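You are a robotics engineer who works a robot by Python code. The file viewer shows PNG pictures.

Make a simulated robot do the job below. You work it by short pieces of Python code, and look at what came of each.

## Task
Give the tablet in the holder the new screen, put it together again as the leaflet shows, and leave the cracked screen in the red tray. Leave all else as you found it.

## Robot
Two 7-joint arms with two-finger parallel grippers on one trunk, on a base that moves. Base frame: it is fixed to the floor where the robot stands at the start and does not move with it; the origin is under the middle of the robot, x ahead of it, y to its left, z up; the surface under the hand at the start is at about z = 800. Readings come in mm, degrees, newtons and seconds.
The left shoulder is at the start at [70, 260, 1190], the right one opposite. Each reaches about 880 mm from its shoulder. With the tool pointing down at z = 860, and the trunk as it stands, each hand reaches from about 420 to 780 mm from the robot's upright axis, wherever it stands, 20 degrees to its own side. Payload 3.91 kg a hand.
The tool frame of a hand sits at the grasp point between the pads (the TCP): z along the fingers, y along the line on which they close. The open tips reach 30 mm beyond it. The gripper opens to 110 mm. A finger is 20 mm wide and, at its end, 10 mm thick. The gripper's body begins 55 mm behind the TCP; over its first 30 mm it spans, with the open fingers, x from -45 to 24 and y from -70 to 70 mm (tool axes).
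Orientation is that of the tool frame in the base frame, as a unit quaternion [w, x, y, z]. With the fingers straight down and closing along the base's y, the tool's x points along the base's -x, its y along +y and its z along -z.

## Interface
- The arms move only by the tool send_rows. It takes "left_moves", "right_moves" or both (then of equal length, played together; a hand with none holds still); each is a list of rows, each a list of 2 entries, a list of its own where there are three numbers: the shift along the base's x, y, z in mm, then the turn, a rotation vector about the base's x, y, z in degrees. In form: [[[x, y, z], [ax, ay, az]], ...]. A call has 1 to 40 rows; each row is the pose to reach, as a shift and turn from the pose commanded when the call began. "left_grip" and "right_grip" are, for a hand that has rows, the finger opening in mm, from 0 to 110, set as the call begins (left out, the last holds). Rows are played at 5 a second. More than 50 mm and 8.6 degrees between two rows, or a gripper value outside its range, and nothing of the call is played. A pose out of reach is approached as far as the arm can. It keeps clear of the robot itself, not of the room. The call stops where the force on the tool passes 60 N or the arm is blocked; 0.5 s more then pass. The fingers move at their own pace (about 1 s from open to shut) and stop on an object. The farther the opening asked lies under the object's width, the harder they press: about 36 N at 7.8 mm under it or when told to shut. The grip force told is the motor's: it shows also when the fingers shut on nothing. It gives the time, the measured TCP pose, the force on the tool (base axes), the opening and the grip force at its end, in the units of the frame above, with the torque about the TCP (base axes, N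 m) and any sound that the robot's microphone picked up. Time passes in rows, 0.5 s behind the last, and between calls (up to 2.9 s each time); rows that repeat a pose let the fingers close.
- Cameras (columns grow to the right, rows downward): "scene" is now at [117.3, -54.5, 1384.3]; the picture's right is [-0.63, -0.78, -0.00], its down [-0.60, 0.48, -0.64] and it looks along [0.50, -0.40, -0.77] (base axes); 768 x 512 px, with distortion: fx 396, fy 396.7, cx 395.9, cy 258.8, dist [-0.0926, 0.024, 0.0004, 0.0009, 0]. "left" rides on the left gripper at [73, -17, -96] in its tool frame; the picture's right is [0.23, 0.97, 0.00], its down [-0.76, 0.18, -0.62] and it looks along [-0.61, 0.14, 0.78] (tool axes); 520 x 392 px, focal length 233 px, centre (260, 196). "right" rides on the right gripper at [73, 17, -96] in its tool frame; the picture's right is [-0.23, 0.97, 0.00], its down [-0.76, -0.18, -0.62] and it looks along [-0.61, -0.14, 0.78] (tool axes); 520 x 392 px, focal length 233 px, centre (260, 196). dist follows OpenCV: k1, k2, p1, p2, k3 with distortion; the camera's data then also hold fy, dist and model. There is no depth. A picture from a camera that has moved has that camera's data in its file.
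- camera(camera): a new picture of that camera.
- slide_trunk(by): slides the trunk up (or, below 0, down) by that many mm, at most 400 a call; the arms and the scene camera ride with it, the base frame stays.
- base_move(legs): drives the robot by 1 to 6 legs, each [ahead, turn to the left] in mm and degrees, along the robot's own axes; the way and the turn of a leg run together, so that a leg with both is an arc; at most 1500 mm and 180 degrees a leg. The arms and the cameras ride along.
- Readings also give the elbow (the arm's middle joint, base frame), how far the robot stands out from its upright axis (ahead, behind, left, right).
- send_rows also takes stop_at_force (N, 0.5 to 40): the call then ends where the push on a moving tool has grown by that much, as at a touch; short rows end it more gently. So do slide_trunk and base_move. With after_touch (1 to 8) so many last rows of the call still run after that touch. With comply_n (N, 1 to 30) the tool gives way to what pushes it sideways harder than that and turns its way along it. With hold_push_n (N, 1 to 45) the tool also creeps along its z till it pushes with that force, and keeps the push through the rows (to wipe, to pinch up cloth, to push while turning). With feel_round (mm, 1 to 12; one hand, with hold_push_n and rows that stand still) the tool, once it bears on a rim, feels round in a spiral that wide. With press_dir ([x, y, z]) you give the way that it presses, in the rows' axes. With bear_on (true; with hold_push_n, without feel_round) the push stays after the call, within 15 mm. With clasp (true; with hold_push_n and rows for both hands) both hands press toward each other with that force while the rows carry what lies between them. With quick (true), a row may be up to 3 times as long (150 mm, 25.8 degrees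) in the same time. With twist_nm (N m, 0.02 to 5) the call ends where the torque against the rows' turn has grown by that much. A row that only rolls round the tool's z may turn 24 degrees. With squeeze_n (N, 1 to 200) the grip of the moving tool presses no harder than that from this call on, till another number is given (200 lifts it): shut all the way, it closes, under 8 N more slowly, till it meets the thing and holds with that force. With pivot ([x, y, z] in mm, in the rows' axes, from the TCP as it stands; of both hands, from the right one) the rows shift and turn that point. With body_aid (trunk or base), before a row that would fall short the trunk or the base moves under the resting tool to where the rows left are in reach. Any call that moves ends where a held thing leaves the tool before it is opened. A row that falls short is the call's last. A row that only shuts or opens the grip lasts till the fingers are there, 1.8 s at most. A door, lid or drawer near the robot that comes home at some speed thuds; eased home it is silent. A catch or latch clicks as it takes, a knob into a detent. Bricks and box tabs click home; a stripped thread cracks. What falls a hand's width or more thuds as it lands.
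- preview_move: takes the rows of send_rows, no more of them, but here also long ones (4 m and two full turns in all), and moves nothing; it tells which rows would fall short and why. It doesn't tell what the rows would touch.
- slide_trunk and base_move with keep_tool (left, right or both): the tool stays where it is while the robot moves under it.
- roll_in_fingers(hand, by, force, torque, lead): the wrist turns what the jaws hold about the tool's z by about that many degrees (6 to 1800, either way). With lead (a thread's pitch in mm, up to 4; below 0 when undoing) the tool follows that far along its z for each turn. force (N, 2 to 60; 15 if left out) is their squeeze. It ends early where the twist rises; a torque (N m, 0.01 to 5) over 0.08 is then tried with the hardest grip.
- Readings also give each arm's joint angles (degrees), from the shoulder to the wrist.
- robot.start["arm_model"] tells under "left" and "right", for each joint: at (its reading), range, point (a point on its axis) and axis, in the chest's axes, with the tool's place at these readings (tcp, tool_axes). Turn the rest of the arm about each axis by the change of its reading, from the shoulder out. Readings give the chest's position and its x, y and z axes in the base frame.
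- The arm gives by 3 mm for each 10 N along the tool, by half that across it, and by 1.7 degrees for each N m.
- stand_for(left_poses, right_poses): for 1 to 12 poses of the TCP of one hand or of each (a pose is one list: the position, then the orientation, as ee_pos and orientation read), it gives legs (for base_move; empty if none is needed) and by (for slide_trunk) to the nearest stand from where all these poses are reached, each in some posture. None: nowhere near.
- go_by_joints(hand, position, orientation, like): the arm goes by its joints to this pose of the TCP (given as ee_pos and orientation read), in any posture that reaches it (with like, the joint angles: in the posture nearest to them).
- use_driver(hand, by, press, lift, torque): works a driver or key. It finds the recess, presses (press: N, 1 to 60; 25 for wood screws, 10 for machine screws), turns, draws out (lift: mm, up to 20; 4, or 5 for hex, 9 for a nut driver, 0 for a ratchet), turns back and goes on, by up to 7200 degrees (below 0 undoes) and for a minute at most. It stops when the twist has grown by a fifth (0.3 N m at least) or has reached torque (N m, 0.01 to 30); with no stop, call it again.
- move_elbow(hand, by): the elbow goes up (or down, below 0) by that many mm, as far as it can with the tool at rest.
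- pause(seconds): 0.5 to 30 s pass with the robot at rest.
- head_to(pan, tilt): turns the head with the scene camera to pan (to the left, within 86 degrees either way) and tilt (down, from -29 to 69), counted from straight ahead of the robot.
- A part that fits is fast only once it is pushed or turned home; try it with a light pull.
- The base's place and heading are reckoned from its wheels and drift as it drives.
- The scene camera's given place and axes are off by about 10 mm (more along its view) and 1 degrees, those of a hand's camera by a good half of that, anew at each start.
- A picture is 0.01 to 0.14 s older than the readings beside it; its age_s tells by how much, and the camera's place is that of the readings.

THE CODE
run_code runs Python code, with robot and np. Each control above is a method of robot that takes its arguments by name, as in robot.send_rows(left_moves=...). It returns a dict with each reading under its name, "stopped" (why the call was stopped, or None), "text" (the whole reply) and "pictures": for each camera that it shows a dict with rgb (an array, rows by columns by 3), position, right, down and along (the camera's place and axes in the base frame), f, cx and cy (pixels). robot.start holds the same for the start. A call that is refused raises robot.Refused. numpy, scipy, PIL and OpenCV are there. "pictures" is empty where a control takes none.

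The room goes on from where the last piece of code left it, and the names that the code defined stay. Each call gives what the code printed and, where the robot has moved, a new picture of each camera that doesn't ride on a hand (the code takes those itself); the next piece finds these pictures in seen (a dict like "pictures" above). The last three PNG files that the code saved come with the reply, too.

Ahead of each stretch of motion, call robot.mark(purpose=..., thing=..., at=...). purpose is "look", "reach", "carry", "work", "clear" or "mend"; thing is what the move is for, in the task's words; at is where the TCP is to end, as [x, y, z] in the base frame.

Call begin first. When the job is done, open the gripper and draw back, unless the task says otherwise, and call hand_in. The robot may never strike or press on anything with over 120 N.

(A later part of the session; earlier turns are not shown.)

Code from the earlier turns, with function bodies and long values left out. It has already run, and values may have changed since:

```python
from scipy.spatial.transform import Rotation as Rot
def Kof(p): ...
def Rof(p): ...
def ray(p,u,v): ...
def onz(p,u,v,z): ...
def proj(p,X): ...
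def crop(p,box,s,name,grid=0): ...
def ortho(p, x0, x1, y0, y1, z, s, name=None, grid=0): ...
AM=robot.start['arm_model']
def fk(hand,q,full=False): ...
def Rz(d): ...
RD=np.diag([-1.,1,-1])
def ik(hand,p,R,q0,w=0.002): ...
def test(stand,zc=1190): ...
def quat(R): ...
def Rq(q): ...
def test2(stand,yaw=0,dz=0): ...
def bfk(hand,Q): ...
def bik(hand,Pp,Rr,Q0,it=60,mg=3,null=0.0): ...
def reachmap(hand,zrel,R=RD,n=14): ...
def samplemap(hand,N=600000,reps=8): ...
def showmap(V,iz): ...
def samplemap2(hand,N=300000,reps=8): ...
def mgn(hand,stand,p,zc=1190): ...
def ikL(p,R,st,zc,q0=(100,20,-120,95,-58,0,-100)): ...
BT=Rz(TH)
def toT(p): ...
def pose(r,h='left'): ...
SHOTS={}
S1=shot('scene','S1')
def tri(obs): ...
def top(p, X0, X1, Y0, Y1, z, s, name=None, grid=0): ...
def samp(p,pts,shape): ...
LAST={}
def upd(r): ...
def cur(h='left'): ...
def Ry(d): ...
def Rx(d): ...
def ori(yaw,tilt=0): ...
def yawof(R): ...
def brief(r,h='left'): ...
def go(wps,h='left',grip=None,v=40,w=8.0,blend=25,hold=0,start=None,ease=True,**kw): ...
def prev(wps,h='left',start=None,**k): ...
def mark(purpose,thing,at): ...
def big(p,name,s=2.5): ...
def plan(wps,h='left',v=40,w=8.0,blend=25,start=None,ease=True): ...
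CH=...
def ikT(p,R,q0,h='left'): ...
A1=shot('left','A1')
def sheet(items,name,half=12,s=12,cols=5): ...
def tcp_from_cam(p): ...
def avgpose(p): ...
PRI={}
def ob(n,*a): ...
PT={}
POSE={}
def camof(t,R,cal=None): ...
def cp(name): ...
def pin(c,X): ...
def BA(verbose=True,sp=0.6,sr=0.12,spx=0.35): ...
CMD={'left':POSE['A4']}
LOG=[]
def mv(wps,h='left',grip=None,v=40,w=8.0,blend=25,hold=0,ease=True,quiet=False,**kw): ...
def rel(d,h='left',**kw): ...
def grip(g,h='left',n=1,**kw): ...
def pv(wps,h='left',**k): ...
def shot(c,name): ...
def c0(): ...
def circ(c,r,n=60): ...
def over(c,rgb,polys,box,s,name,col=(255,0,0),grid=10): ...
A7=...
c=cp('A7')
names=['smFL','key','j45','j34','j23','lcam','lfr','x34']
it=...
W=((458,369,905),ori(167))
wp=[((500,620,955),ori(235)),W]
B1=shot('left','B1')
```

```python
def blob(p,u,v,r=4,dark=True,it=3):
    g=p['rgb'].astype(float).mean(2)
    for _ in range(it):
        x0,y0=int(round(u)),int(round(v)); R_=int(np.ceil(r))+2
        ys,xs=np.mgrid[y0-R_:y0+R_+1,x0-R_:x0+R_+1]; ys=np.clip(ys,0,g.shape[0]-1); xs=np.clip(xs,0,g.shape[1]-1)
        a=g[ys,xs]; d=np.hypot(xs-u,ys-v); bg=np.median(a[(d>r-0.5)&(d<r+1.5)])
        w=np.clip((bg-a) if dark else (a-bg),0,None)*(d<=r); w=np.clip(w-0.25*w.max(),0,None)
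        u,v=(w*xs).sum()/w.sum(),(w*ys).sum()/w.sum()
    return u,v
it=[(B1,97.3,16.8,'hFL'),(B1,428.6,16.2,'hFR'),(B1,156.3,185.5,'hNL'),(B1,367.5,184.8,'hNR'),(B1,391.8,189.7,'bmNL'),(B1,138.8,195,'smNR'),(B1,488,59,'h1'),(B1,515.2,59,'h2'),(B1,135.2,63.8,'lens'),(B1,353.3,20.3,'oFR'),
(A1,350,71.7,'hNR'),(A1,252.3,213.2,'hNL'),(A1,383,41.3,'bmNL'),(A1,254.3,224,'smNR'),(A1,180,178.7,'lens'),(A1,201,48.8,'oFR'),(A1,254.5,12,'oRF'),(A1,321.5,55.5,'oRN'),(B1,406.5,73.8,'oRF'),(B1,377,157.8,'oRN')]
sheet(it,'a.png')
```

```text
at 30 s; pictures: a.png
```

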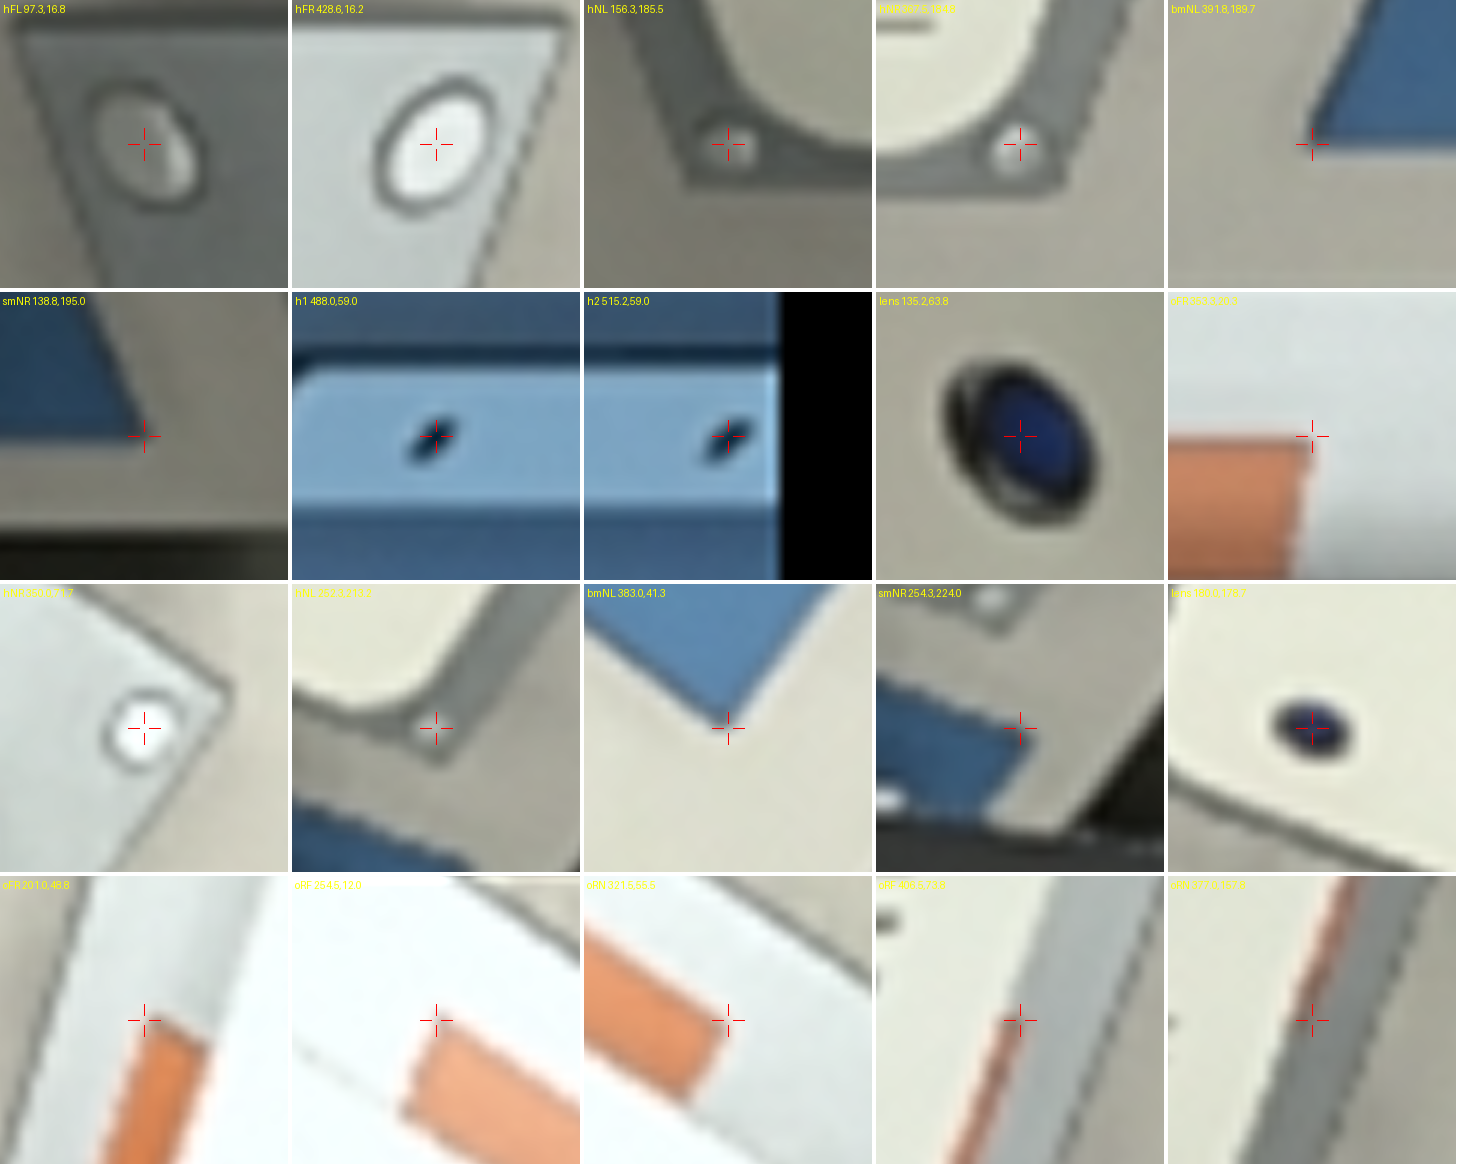

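```python
ob('hFL',('B1',97.4,16.9)); ob('hFR',('B1',428.6,16.4)); ob('hNL',('B1',156.3,185.5),('A1',252.4,213.1)); ob('hNR',('B1',367.3,185),('A1',349.9,71.9))
for n in ('hFL','hFR','hNL','hNR'): PRI[n]='hold'
ob('bmNL',('B1',391.2,190.1),('A1',382.6,41.6)); ob('smNR',('B1',139.1,195.5),('A1',255.7,224.7)); PRI['bmNL']='mat'; PRI['smNR']='mat'
ob('lens',('B1',135.2,64.2),('A1',179.9,178.8)); ob('oFR',('B1',353.3,20.4),('A1',201.6,48.5))
ob('h1',('B1',487.7,59.3)); ob('h2',('B1',515.1,59.3))
for n in ('h1','h2','r2a','r2b'): PRI[n]='rail'
BA(1)
for n in ('hFL','hFR','hNL','hNR','bmNL','smNR','lens','oFR','h1','h2'): print(n,PT[n])
print(POSE['B1'][0]-CMD['left'][0])
```

```text
dc [ 2.1  -0.35 -6.95] +- [0.55 0.31 0.65] dr [ 0.82  0.52 -0.49] +- [0.15 0.09 0.11] tip [ 9.53 29.62  0.83] z {'hold': np.float64(810.29), 'mat': np.float64(800.24), 'rail': np.float64(810.23)}
hFL [529.09 477.28 810.29]
hFR [527.51 256.73 810.29]
hNL [388.22 478.56 810.29]
hNR [387.55 257.87 810.3 ]
bmNL [372.94 223.07 800.23]
smNR [366.94 508.1  800.24]
lens [503.26 455.6  823.11]
oFR [525.91 306.97 812.72]
h1 [502.12 202.26 810.23]
h2 [501.96 182.25 810.23]
[-0.18 -0.52 -1.88]
at 30 s; pictures: none, as the robot has not moved
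```

```python
def seq(pts,h='left',grip=None,quiet=False,**kw):
    # explicit rows: list of (pos) or (pos,R) absolute in T
    p0,R0_=CMD[h]; rows=[]; Rl=R0_
    for a in pts:
        if len(a)==2: p,Rl=np.array(a[0],float),a[1]
        else: p=np.array(a,float)
        rows.append([[float(x) for x in BT@(p-p0)],[float(x) for x in BT@np.degrees(Rot.from_matrix(Rl@R0_.T).as_rotvec())]])
    a={h+'_moves':rows}
    if grip is not None: a[h+'_grip']=grip
    r=upd(robot.send_rows(**a,**kw))
    if r['stopped'] or any(k in kw for k in ('hold_push_n','comply_n')): CMD[h]=(pose(r,h)[0],Rl); print('(cmd reset from reading)')
    else: CMD[h]=(p,Rl)
    LOG.append((CMD[h],{k:v_ for k,v_ in r.items() if k!='pictures'}))
    if not quiet: brief(r,h); print('   meas-cmd',pose(r,h)[0]-CMD[h][0],np.degrees(Rot.from_matrix(pose(r,h)[1]@CMD[h][1].T).as_rotvec()))
    return r
def vert(xy,zs,**kw): return seq([(xy[0],xy[1],z) for z in zs],**kw)
CC=(458.2,367.8)
mark('work','back cover',(*CC,865))
r=vert(CC,[897,884,875,870,867,865,865])
B2=shot('left','B2'); big(B2,'a.png',3)
```

```text
t=31.8 left T=[458.65 367.76 866.2 ] yaw=167.2 z=[0.001, 0.003, -1.0] F=[ 0.29 -0.57  5.  ] M=[0.01, -0.0, -0.06] w=16.4 gf=35.1 q=[86.6, 37.9, -114.1, 117.2, -67.6, -14.1, -23.3] stop=None
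   left joints allow a turn about the tool's z of: [150.0, -190.0]
   meas-cmd [ 0.45 -0.04  1.2 ] [ 0.16 -0.03  0.24]
B2 camTCP-cmd [-0.4   0.01 -0.49] [ 0.16 -0.15  0.15]
at 32 s; pictures: scene, a.png
```

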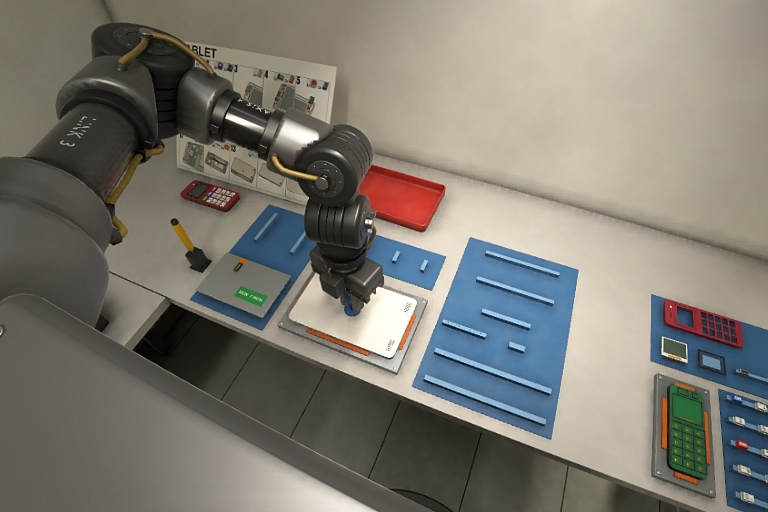

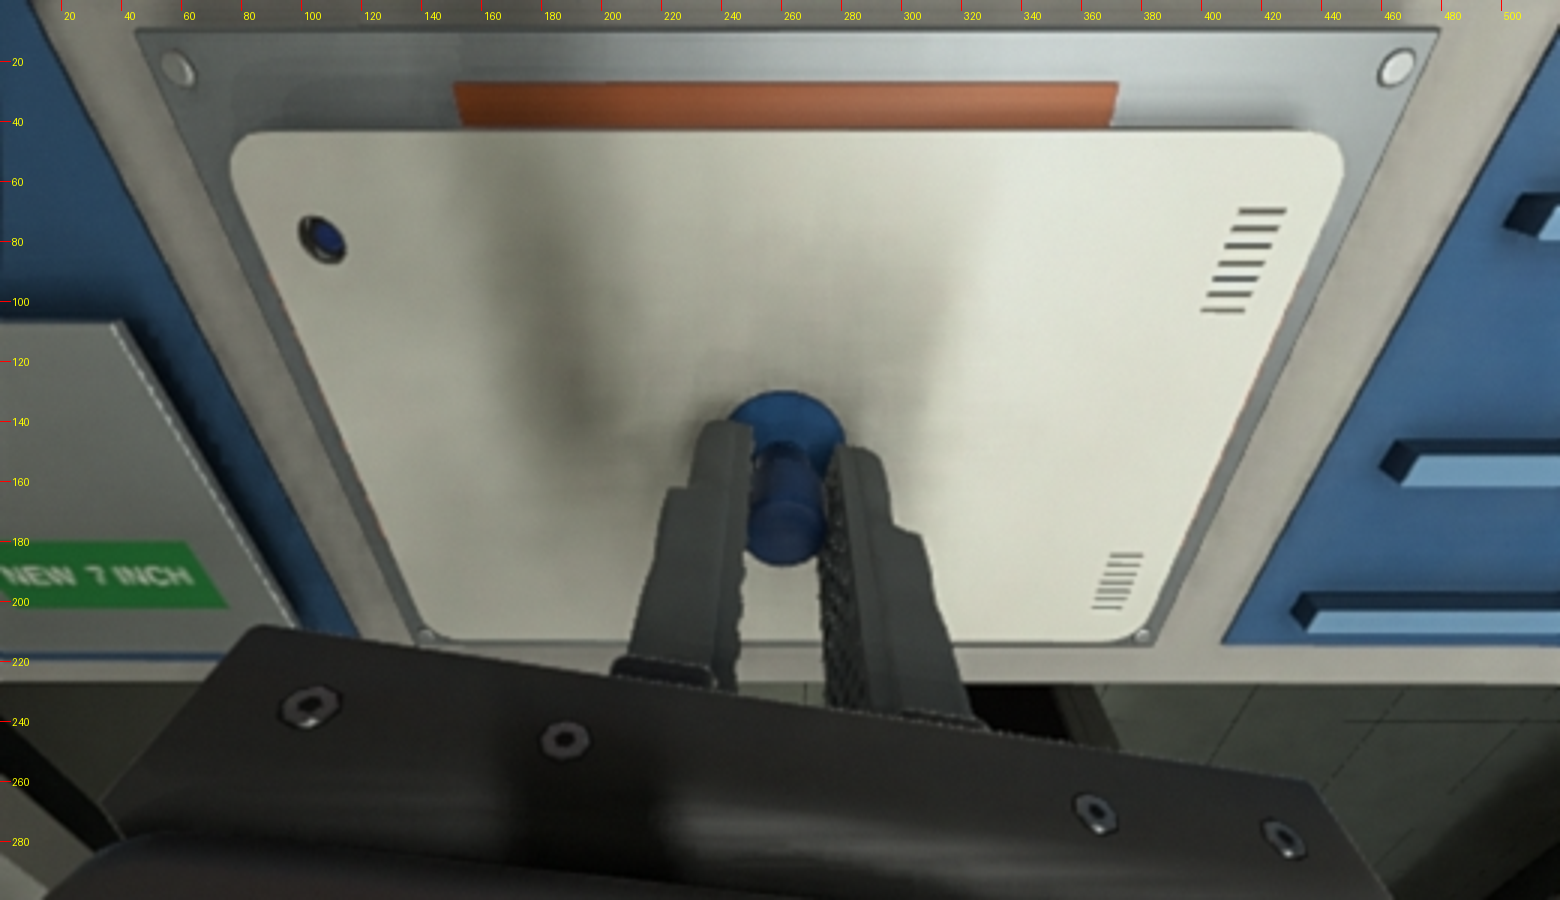

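```python
r=vert(CC,[863.5,862.5,862.5])
r=vert(CC,[865,868,870,870])
```

```text
t=32.5 left T=[458.65 367.76 866.1 ] yaw=167.1 z=[0.002, 0.001, -1.0] F=[ 0.59  0.39 11.4 ] M=[0.03, 0.06, 0.0] w=16.4 gf=36.1 q=[86.5, 37.9, -114.1, 117.1, -67.6, -14.1, -23.4] stop=None
   left joints allow a turn about the tool's z of: [150.0, -190.0]
   meas-cmd [ 0.45 -0.04  3.6 ] [ 0.06 -0.1   0.08]
t=33.5 left T=[458.02 367.68 868.6 ] yaw=167.1 z=[0.001, 0.003, -1.0] F=[ 0.78 -0.16 -4.2 ] M=[0.03, -0.03, -0.01] w=16.4 gf=36.0 q=[86.8, 37.8, -113.9, 117.7, -68.1, -14.0, -22.7] stop=None
   left joints allow a turn about the tool's z of: [150.0, -190.0]
   meas-cmd [-0.18 -0.12 -1.4 ] [ 0.16 -0.03  0.08]
at 33 s; pictures: scene
```

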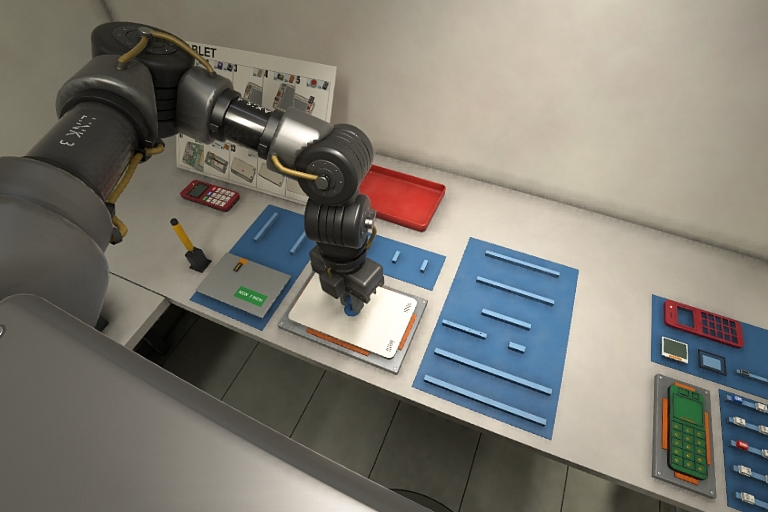

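```python
B3=shot('left','B3')
r=vert(CC,[871.5,873,874,874])
B4=shot('left','B4'); S2=shot('scene','S2')
im=np.vstack([B2['rgb'][:130],B3['rgb'][:130],B4['rgb'][:130]]); crop(im,(0,0,520,390),3,'a.png')
crop(S2,(270,250,440,385),8,'b.png')
```

```text
B3 camTCP-cmd [-0.19 -0.71 -4.08] [0.14 0.09 0.27]
t=34.3 left T=[457.95 367.29 872.3 ] yaw=167.2 z=[0.001, 0.003, -1.0] F=[-0.53 -0.61 -2.4 ] M=[0.04, 0.01, 0.03] w=16.4 gf=35.9 q=[87.2, 37.9, -113.7, 117.9, -68.4, -13.5, -22.5] stop=None
   left joints allow a turn about the tool's z of: [150.0, -190.0]
   meas-cmd [-0.25 -0.51 -1.7 ] [ 0.16 -0.03  0.24]
B4 camTCP-cmd [ 0.54 -1.01 -5.15] [0.17 0.19 0.1 ]
at 34 s; pictures: scene, a.png, b.png
```

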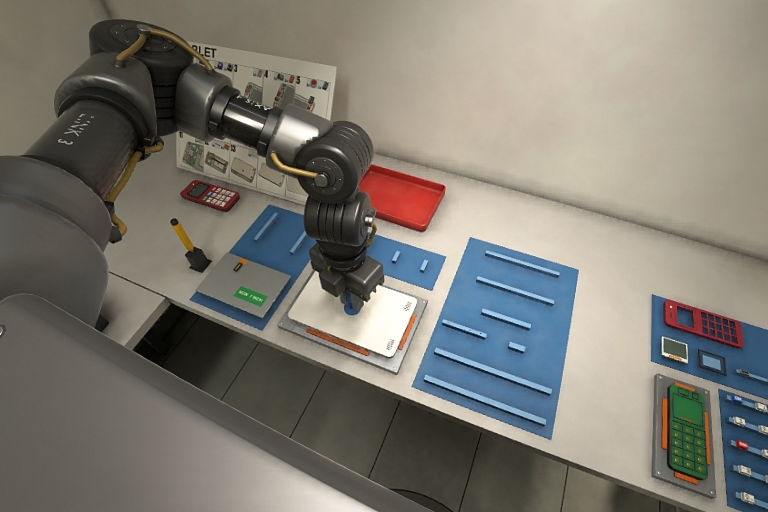

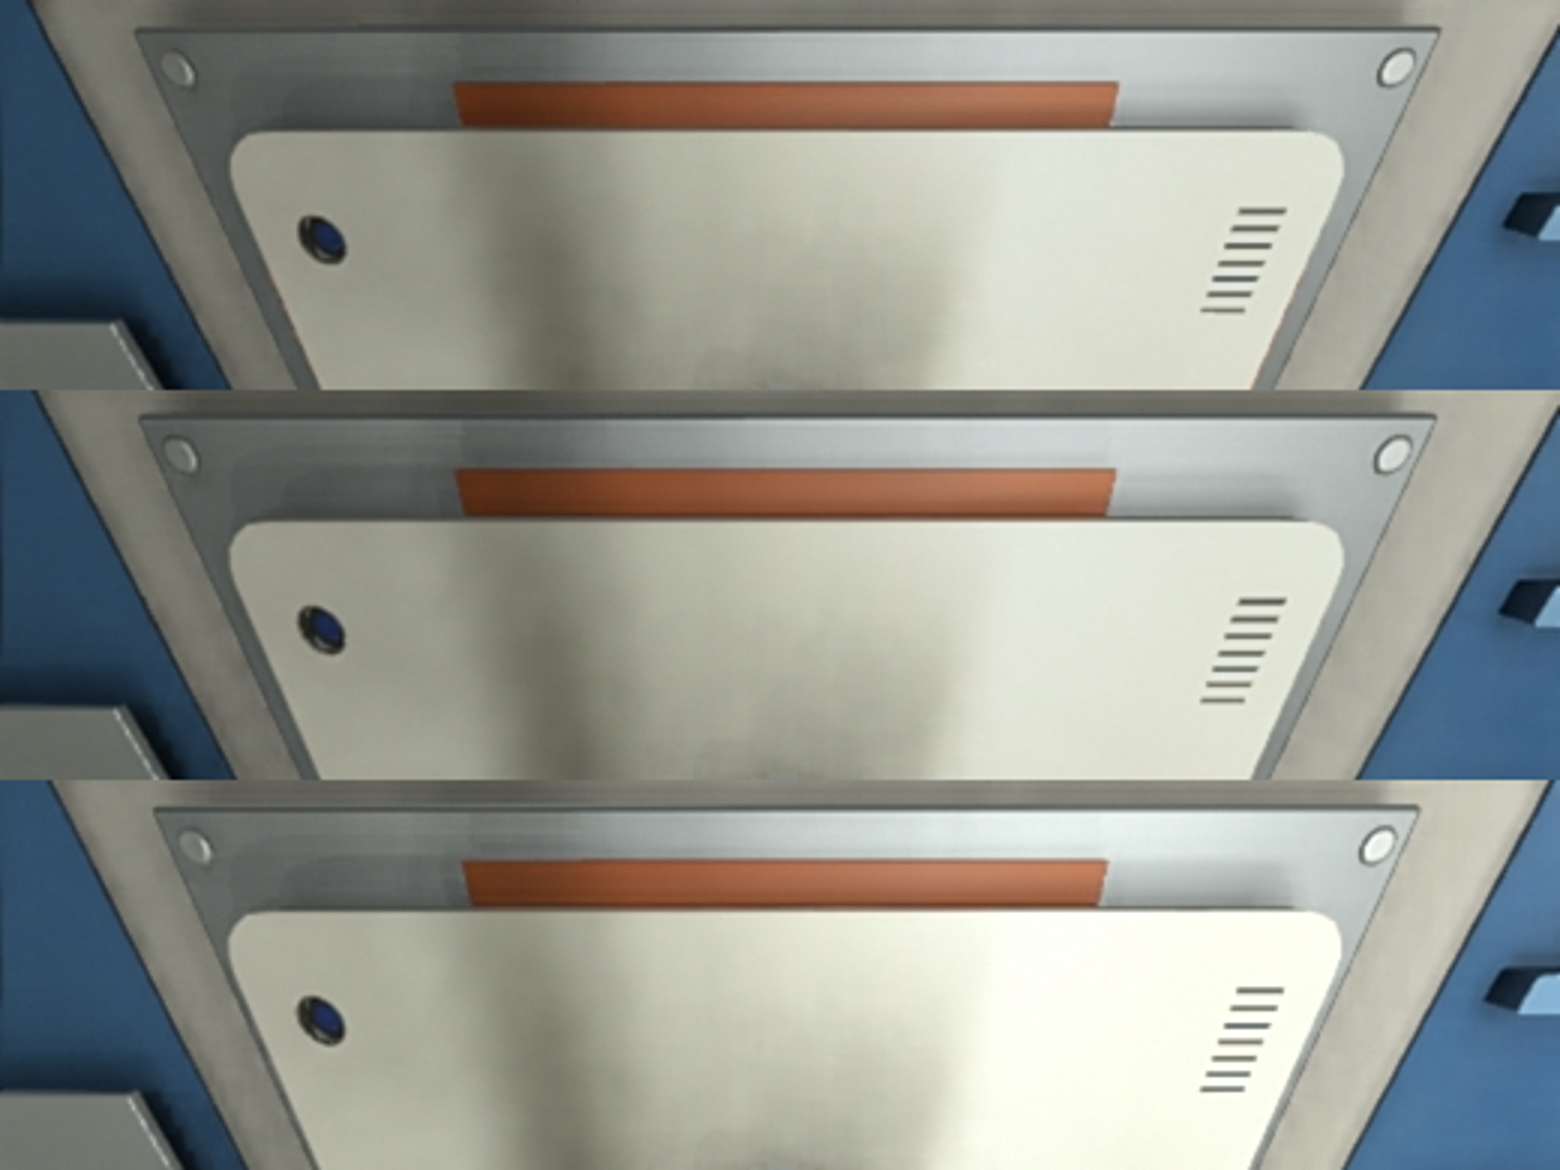

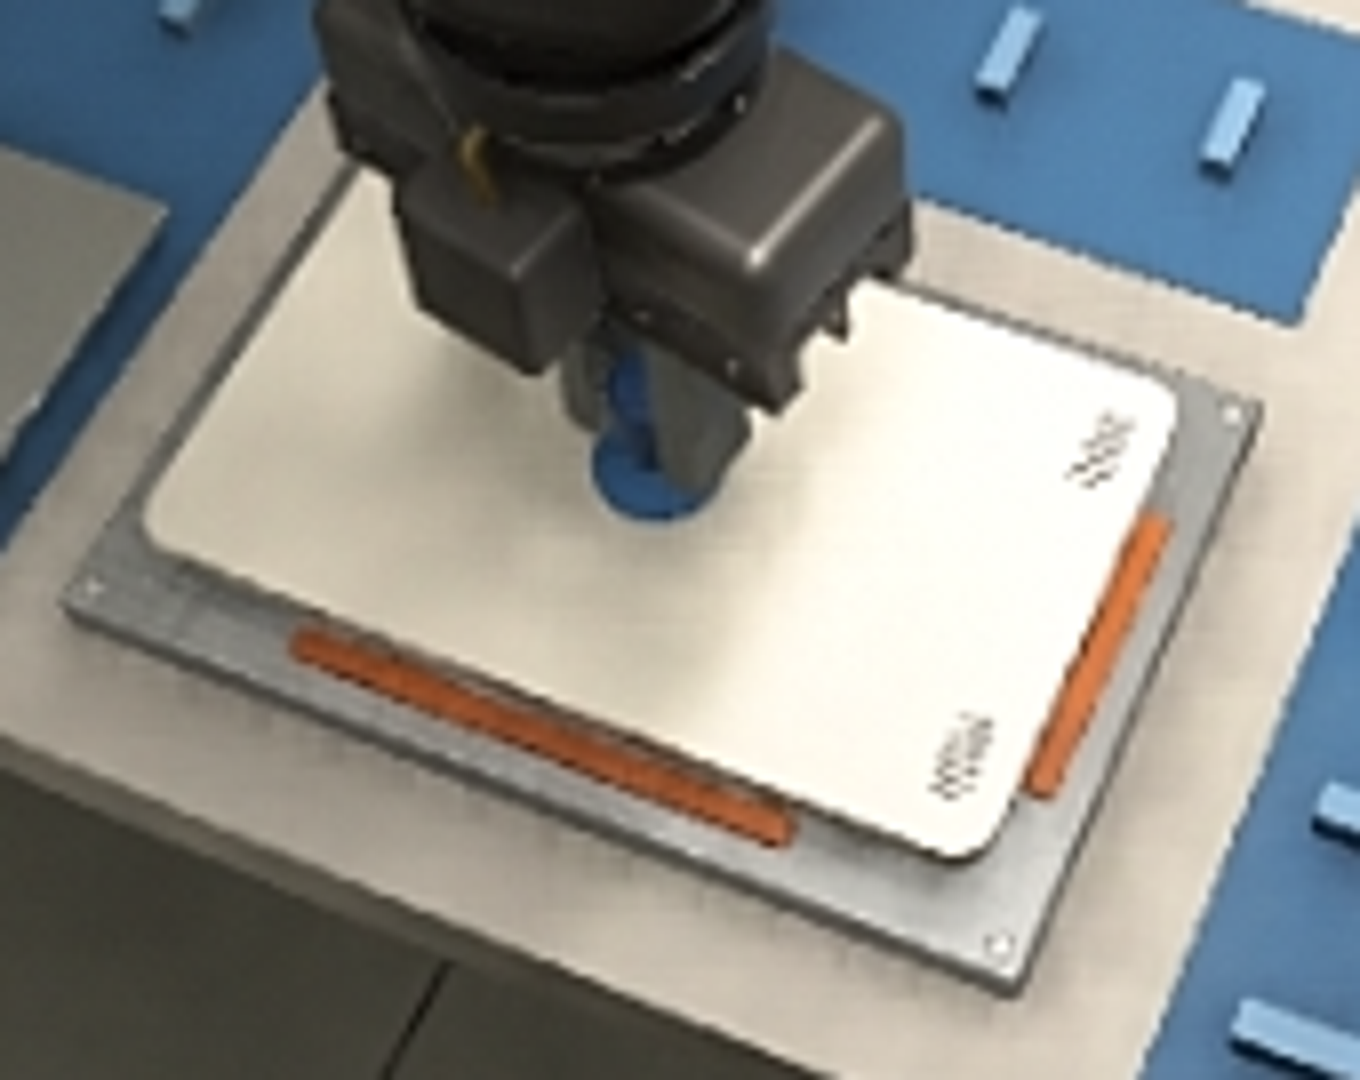

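```python
r=upd(robot.pause(seconds=1.0)); print(r['text'])
S3=shot('scene','S3')
ims=[]
for k in range(8): ims.append(robot.camera(camera='scene')['pictures']['scene']['rgb'].astype(float))
print(np.abs(ims[0]-ims[1]).mean())
a=np.mean(ims,0).astype('u1')
im=np.vstack([S1['rgb'][295:380,272:432],a[295:380,272:432]]); crop(im,(0,0,160,170),9,'a.png')
```

```text
clock: 35.3
left_ee_pos: [450.0, -377.1, 872.2]
left_orientation: [0.001, -0.698, 0.716, -0.001]
left_ft_force: [-0.4, 0.3, -2.7]
left_mean force: [0.15, 0.31, -3.42]
left_ft_torque: [-0.03, -0.07, 0.03]
left_grip_width: 16.4
left_gripper_force: 36.3
left_joint angles: [87.2, 37.9, -113.7, 117.9, -68.3, -13.5, -22.5]
left_elbow: [652.2, -307.3, 1228.0]
right_ee_pos: [-320.1, -446.8, 1025.7]
right_orientation: [-0.001, 0.65, 0.76, 0.0]
right_ft_force: [-0.4, 0.6, -0.2]
right_mean force: [-0.05, 0.03, -0.13]
right_ft_torque: [0.02, 0.0, -0.02]
right_grip_width: 110.0
right_gripper_force: 0.0
right_joint angles: [-27.3, 114.8, 11.4, 120.0, -63.6, 10.3, 130.8]
right_elbow: [-437.6, -260.4, 1390.3]
trunk travel left (down, up): [-766.0, 174.0]
robot x, y, heading: [128.6, -0.9, -81.1]
stands out: [524.0, 284.0, 546.0, 683.0]
chest position: [129.2, -0.9, 1256.6]
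chest axes: [[0.1543, -0.988, -0.0004], [0.988, 0.1543, -0.0001], [0.0001, -0.0004, 1.0]]
head pan, tilt: [25.1, 52.0]
0.7976201375325521
at 35 s; pictures: scene, a.png
```

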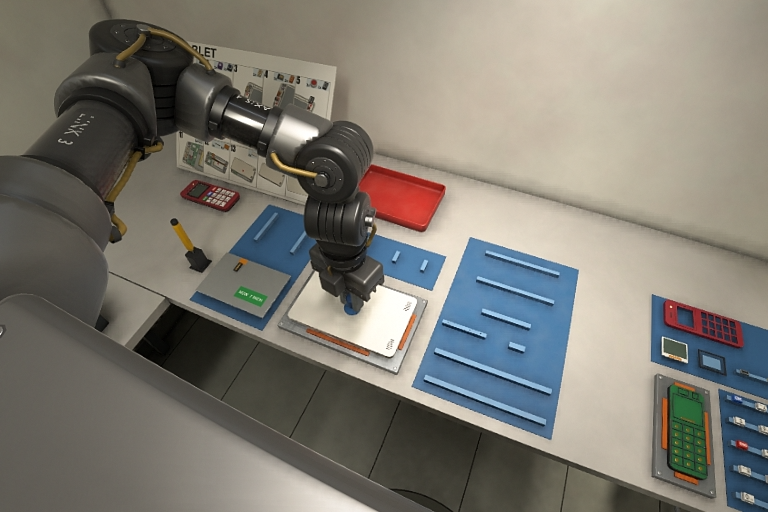

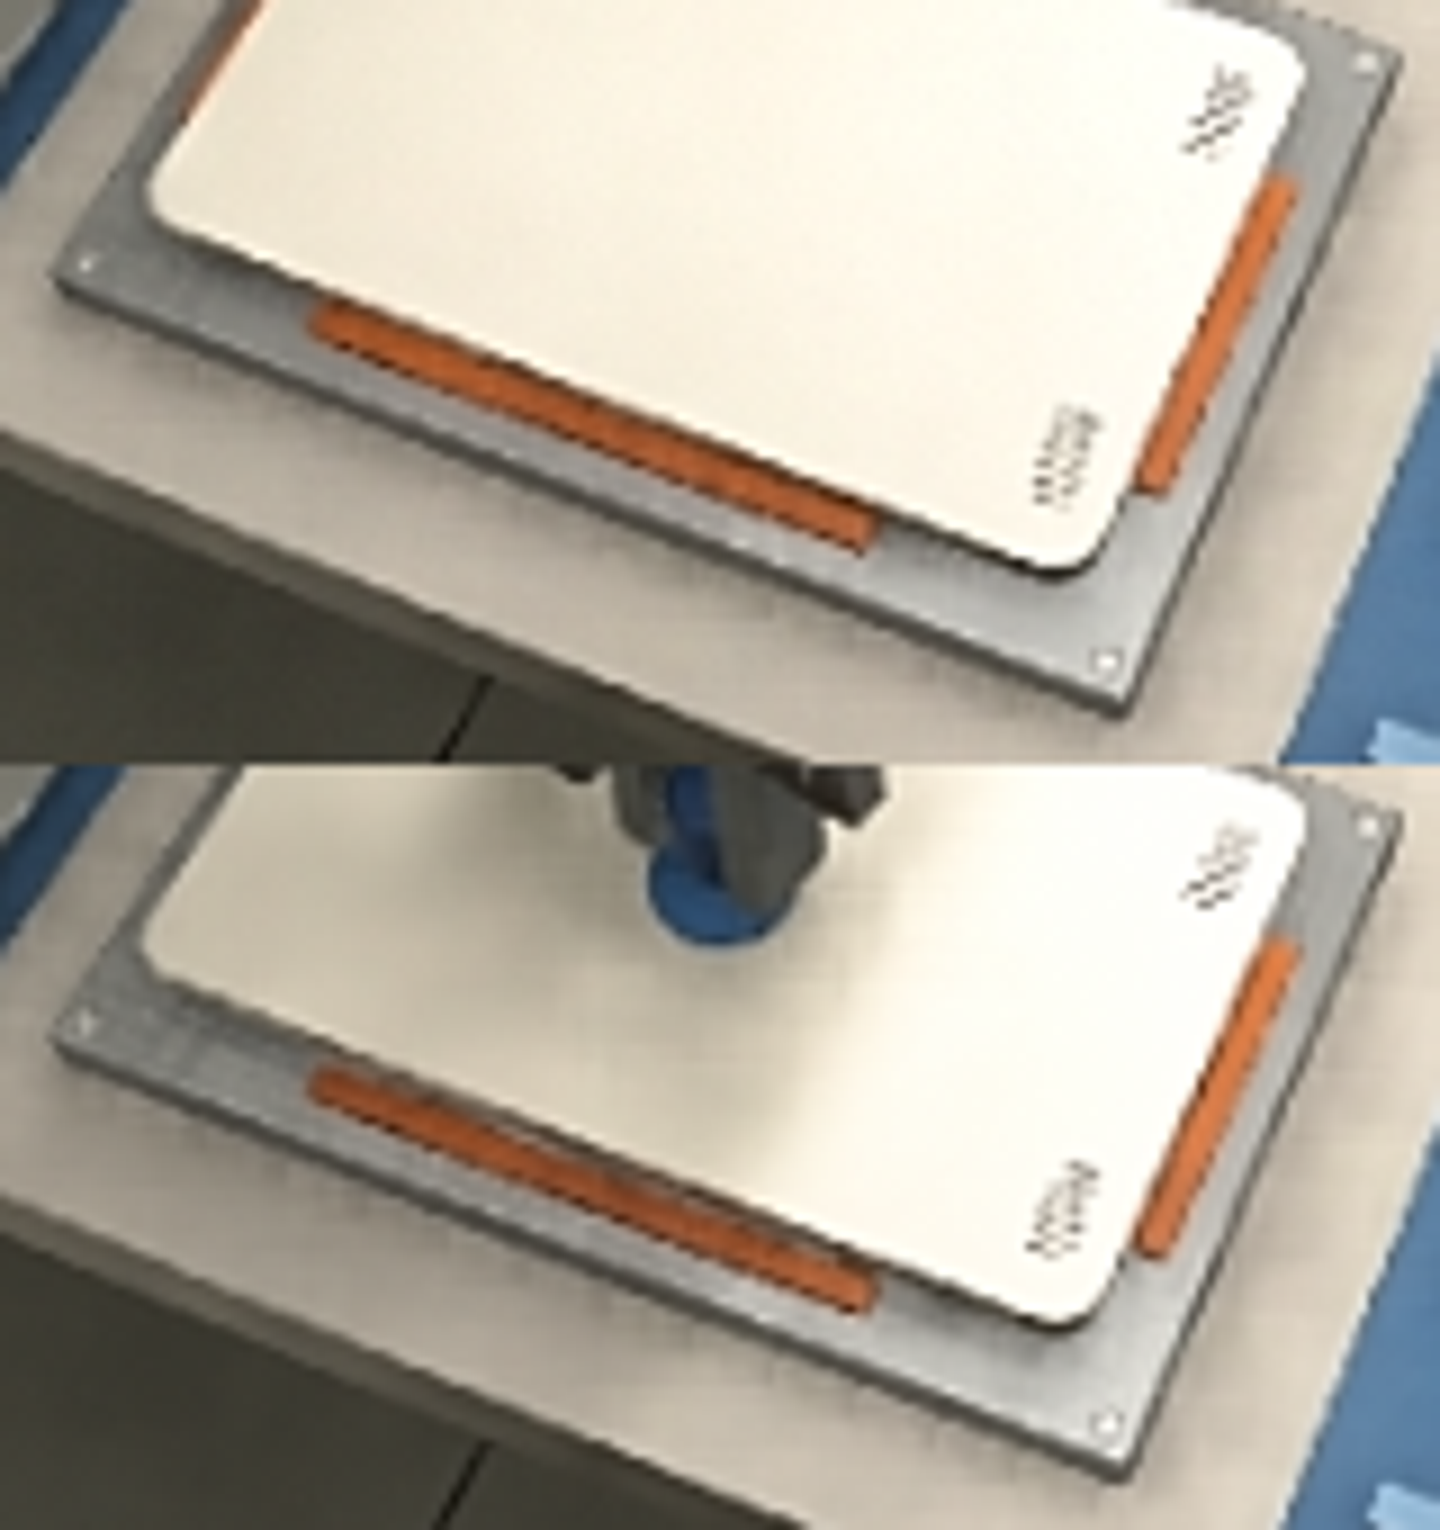

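```python
mark('mend','tablet in the holder',(*CC,866))
r=vert(CC,[872,869.5,867.5,866.3,866.3,866.3])
B5=shot('left','B5')
im=np.vstack([B2['rgb'][:225],B5['rgb'][:225]]); crop(im,(0,0,520,450),2.6,'a.png')
def oriR(a,yaw=90): return Rx(a)@Rz(yaw)@RD
print(oriR(25))
for a in (20,25,35,45):
    R=oriR(a); tip=np.array([458,255,816.]); p=tip-30*R[:,2]
    q,e,m,pts=ikT(p,R,[95,0,-118,95,-60,0,-100],'right'); print(a,q,'%.1f %.0f'%(e,m),pts[3],pts[4],pts[5])
    print(robot.stand_for(right_poses=[[float(x) for x in BT@p]+quat(BT@R)])['text'])
```

```text
t=36.6 left T=[458.79 366.4  865.7 ] yaw=167.2 z=[0.001, 0.003, -1.0] F=[-0.33  0.37  0.4 ] M=[0.02, 0.03, -0.03] w=16.4 gf=35.5 q=[86.5, 37.8, -113.9, 117.2, -67.9, -14.0, -23.1] stop=None
   left joints allow a turn about the tool's z of: [150.0, -190.0]
   meas-cmd [ 0.59 -1.4  -0.6 ] [ 0.16 -0.03  0.24]
B5 camTCP-cmd [ 1.27 -1.28 -2.07] [0.18 0.1  0.15]
[[-0.   -1.    0.  ]
 [-0.91  0.    0.42]
 [-0.42  0.   -0.91]]
20 [  83.91  -23.   -130.22  122.1   -84.    -67.33 -172.  ] 191.0 0 [ 426.38   19.37 1201.96] [ 264.67  138.15 1081.42] [ 269.49   95.23 1017.02]
legs: []
by: 0.0
25 [  83.    -23.   -132.06  121.81  -84.    -71.68 -172.  ] 185.2 0 [ 425.59   18.8  1195.88] [ 263.79  134.23 1072.25] [ 268.49   89.49 1009.08]
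legs: []
by: 0.0
35 [  80.96  -23.   -135.81  120.69  -84.    -80.43 -172.  ] 175.8 0 [ 423.43   17.59 1182.49] [ 262.34  126.86 1052.5 ] [266.76  78.59 991.96]
legs: []
by: 0.0
45 [  78.69  -23.   -139.52  118.89  -84.    -89.07 -172.  ] 169.5 0 [ 420.43   16.36 1167.95] [ 261.25  120.37 1031.46] [265.35  68.87 973.63]
legs: []
by: 0.0
at 37 s; pictures: scene, a.png
```

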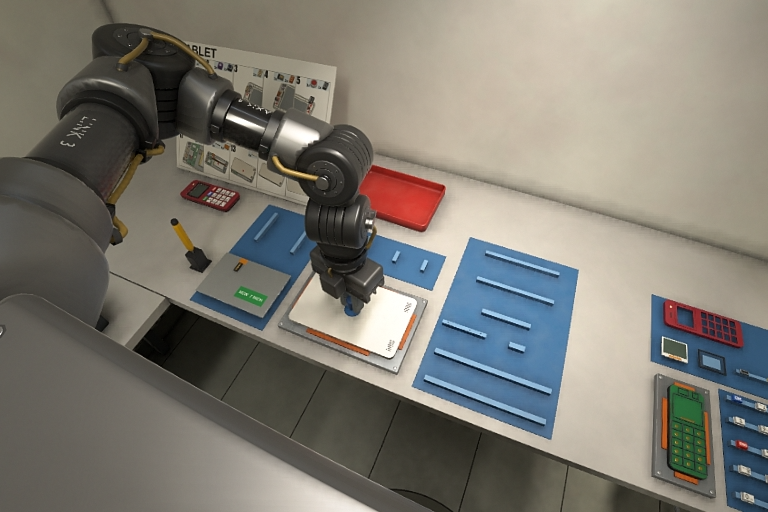

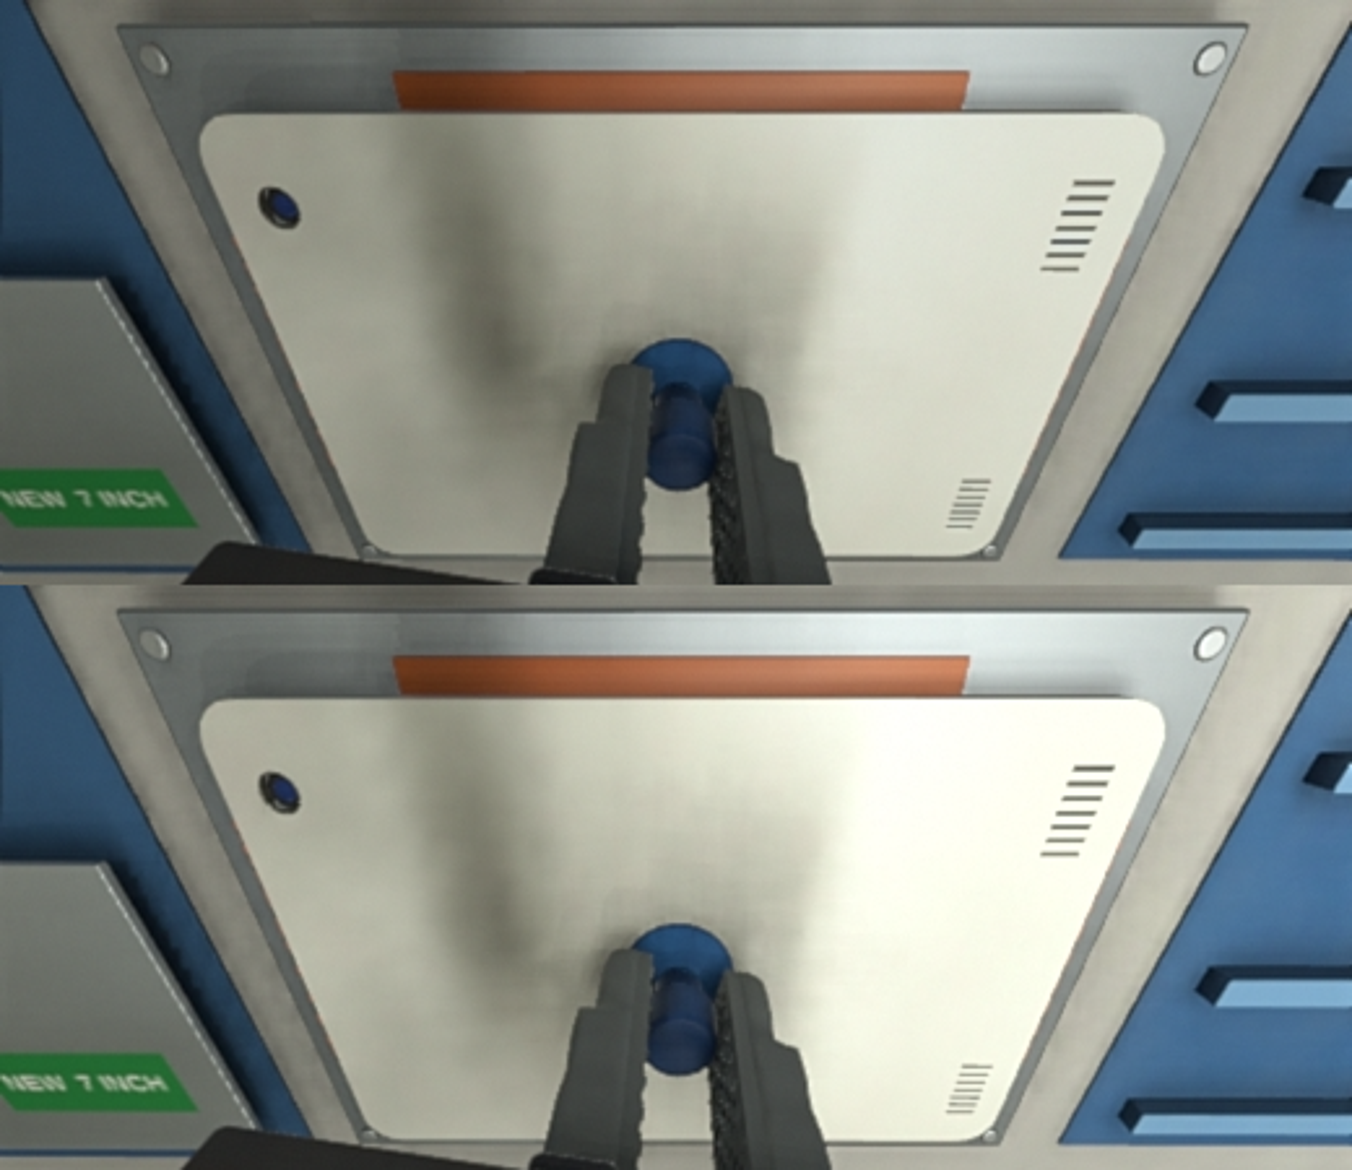

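```python
def iks(p,R,h='right',n=300):
    rg=np.array(AM[h]['range']); Q0=np.random.uniform(rg[:,0],rg[:,1],(n,7))
    Q,e=bik(h,np.tile(CH['R'].T@(np.array(p)-CH['p']),(n,1)),np.tile(CH['R'].T@R,(n,1,1)),Q0,mg=1)
    Q=Q[e<1]; m=np.minimum(Q-rg[:,0],rg[:,1]-Q).min(1); o=np.argsort(-m); out=[]
    for i in o:
        if all(np.abs(Q[i]-a).max()>25 for a in out):
            out.append(Q[i]); pts=[CH['R']@a+CH['p'] for a in fk(h,Q[i],True)[2]]; print('  ',np.round(Q[i]),'%.0f'%m[i],np.round(pts[3]),np.round(pts[4]))
    return out
for a in (25,):
    R=oriR(a); p=np.array([458,255,816.])-30*R[:,2]; print(a,p); iks(p,R)
R=oriR(35); p=np.array([458,150,880.]); print(p); iks(p,R)
print(cur('right'),yawof(cur('right')[1]))
```

```text
25 [458.   242.32 843.19]
   [ 65.  -3. -90.  83. -62. -20.  72.] 20 [ 427. -103. 1098.] [ 483.  124. 1078.]
   [  81.   -6. -115.   87.  -40.   -7.   87.] 17 [ 453.  -82. 1184.] [ 468.  129. 1085.]
   [  95.  -17. -140.   89.  -15.   -1.  105.] 6 [ 447.  -23. 1263.] [ 459.  130. 1086.]
   [ 50.  -5. -64.  78. -79. -36.  60.] 5 [ 382.  -86. 1027.] [ 497.  115. 1062.]
[458. 150. 880.]
   [  75.   16. -103.  104.  -41.  -11.   75.] 39 [ 438. -229. 1156.] [ 473.   -6. 1096.]
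   [ 58.  16. -76. 101. -64. -19.  66.] 20 [ 400. -228. 1067.] [ 481.   -9. 1090.]
   [  92.    8. -132.  105.  -14.   -7.   87.] 15 [ 462. -179. 1253.] [ 468.   -4. 1098.]
(array([ 375.2, -401.5, 1025.6]), array([[-1.  ,  0.04, -0.  ],
       [ 0.04,  1.  , -0.  ],
       [ 0.  , -0.  , -1.  ]])) 357.62163992011415
at 37 s; pictures: none, as the robot has not moved
```

```python
R=oriR(25); p=np.array([470,20,1010.])
q1,e,m,pts=ikT(p,R,[85,20,-112,105,-45,-8,75],'right'); print(q1,e,m)
q0=np.array(LAST['right_joint angles'])
for t in np.linspace(0,1,11):
    a,Ra,pts=fk('right',q0+t*(q1-q0),True); print('%.1f'%t,CH['R']@a+CH['p'],CH['R']@Ra[:,2],CH['R']@pts[3]+CH['p'])
```

```text
[  96.69   30.85 -101.48  119.15  -55.26    2.97   86.3 ] 0.00026431586450730943 24.846078976193994
0.0 [ 374.27 -401.14 1027.49] [ 0. -0. -1.] [ 172.35 -481.13 1389.77]
0.1 [ 356.25 -407.87 1008.33] [ 0.06  0.1  -0.99] [ 126.57 -501.22 1353.07]
0.2 [ 352.08 -389.51  980.62] [ 0.12  0.23 -0.97] [ 101.05 -512.69 1303.11]
0.3 [ 363.37 -349.09  954.13] [ 0.16  0.36 -0.92] [  99.22 -515.35 1248.45]
0.4 [ 386.25 -291.66  937.16] [ 0.18  0.48 -0.86] [ 121.04 -509.26 1198.3 ]
0.5 [ 413.41 -223.81  933.91] [ 0.17  0.59 -0.79] [ 163.02 -494.72 1161.1 ]
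0.6 [ 437.25 -153.02  943.49] [ 0.12  0.65 -0.75] [ 218.87 -472.2  1143.32]
0.7 [452.94 -86.95 961.03] [ 0.06  0.68 -0.74] [ 280.42 -442.38 1148.57]
0.8 [460.28 -32.66 980.22] [-0.    0.64 -0.76] [ 338.93 -406.12 1177.25]
0.9 [463.65   4.19 996.56] [-0.03  0.56 -0.83] [ 386.27 -364.35 1226.62]
1.0 [ 470.02   20.02 1010.01] [-0.    0.42 -0.91] [ 415.97 -318.15 1291.36]
at 37 s; pictures: none, as the robot has not moved
```

```python
mark('reach','frame of the tablet',p)
r=upd(robot.go_by_joints(hand='right',position=[float(x) for x in BT@p],orientation=quat(BT@R),like=[float(x) for x in q1])); brief(r,'right'); brief(r,'left')
CMD['right']=(p.copy(),R.copy())
C1=shot('right','C1'); big(C1,'a.png',3)
```

```text
t=41.2 right T=[ 468.64   20.67 1010.  ] yaw=90.0 z=[0.001, 0.423, -0.906] F=[ 0.45 -0.29  0.1 ] M=[-0.01, 0.01, -0.02] w=110.0 gf=0.0 q=[95.5, 31.0, -99.6, 119.0, -56.9, 2.8, 86.0] stop=None
t=41.2 left T=[458.93 366.58 865.7 ] yaw=167.2 z=[0.001, 0.003, -1.0] F=[0.78 0.86 1.3 ] M=[0.03, -0.02, -0.01] w=16.4 gf=35.9 q=[86.3, 37.8, -113.8, 117.1, -67.9, -14.2, -23.2] stop=None
at 41 s; pictures: scene, a.png
```

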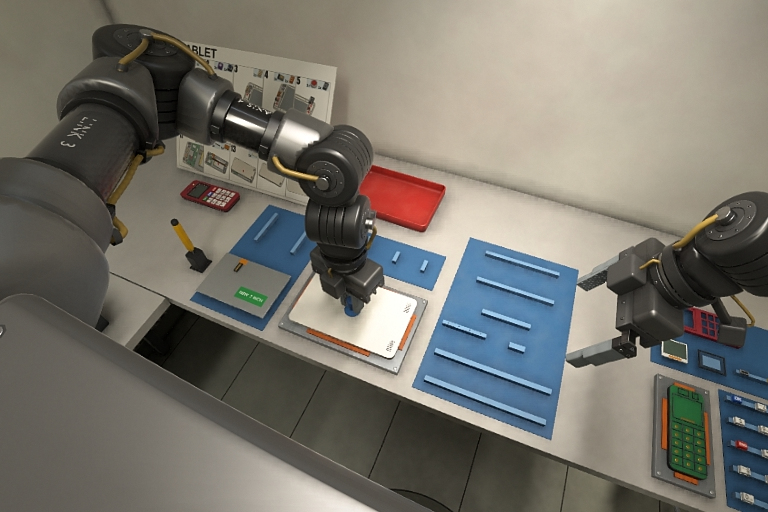

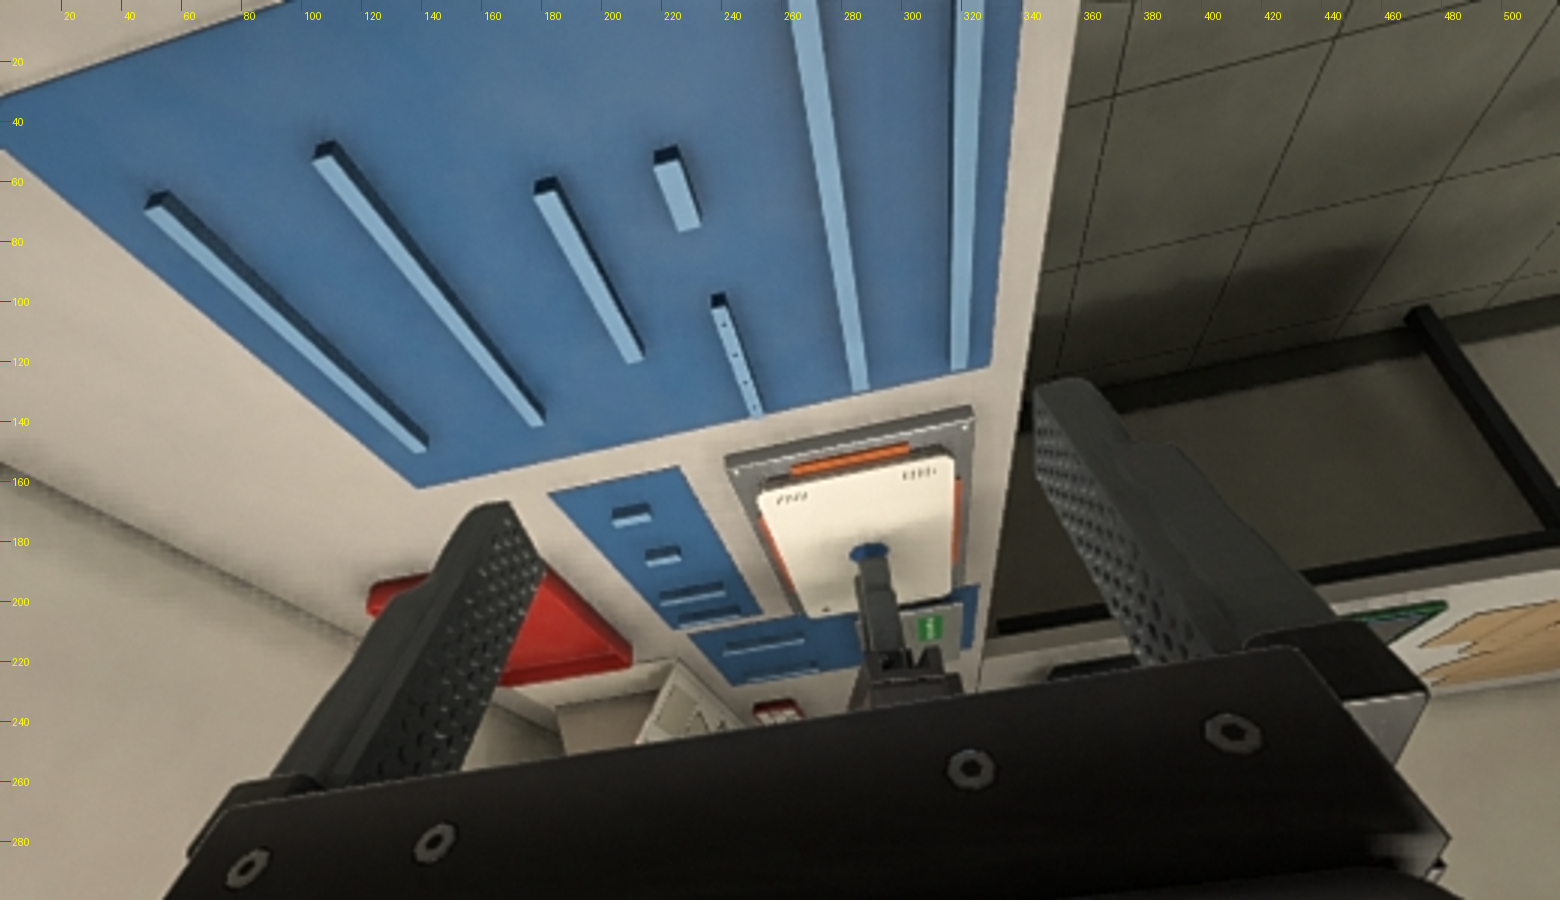

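```python
W=((458,218,858),oriR(25))
wp=[((460,190,900),),W]
pv(wp,'right')
mark('reach','frame of the tablet',W[0])
r=mv(wp,'right',grip=36); brief(r,'left')
C2=shot('right','C2'); big(C2,'a.png',3); crop(C2,(150,110,400,240),6,'b.png',10)
```

```text
8 rows
every row is in reach
t=43.4 right T=[457.89 219.53 857.2 ] yaw=90.1 z=[-0.002, 0.42, -0.907] F=[-0.27 -0.35 -0.7 ] M=[0.05, 0.02, 0.01] w=35.7 gf=0.0 q=[78.4, -0.6, -106.8, 91.5, -48.2, -10.7, 84.5] stop=None
   right joints allow a turn about the tool's z of: [100.0, -280.0]
   meas-cmd [-0.11  1.53 -0.8 ] [-0.16  0.07  0.11]
t=43.4 left T=[458.93 366.58 865.7 ] yaw=167.2 z=[0.001, 0.003, -1.0] F=[-0.18  0.65  0.1 ] M=[-0.02, -0.01, -0.01] w=16.4 gf=35.8 q=[86.6, 37.9, -113.7, 117.4, -68.1, -13.9, -23.0] stop=None
   right joints allow a turn about the tool's z of: [100.0, -280.0]
at 43 s; pictures: scene, a.png, b.png
```

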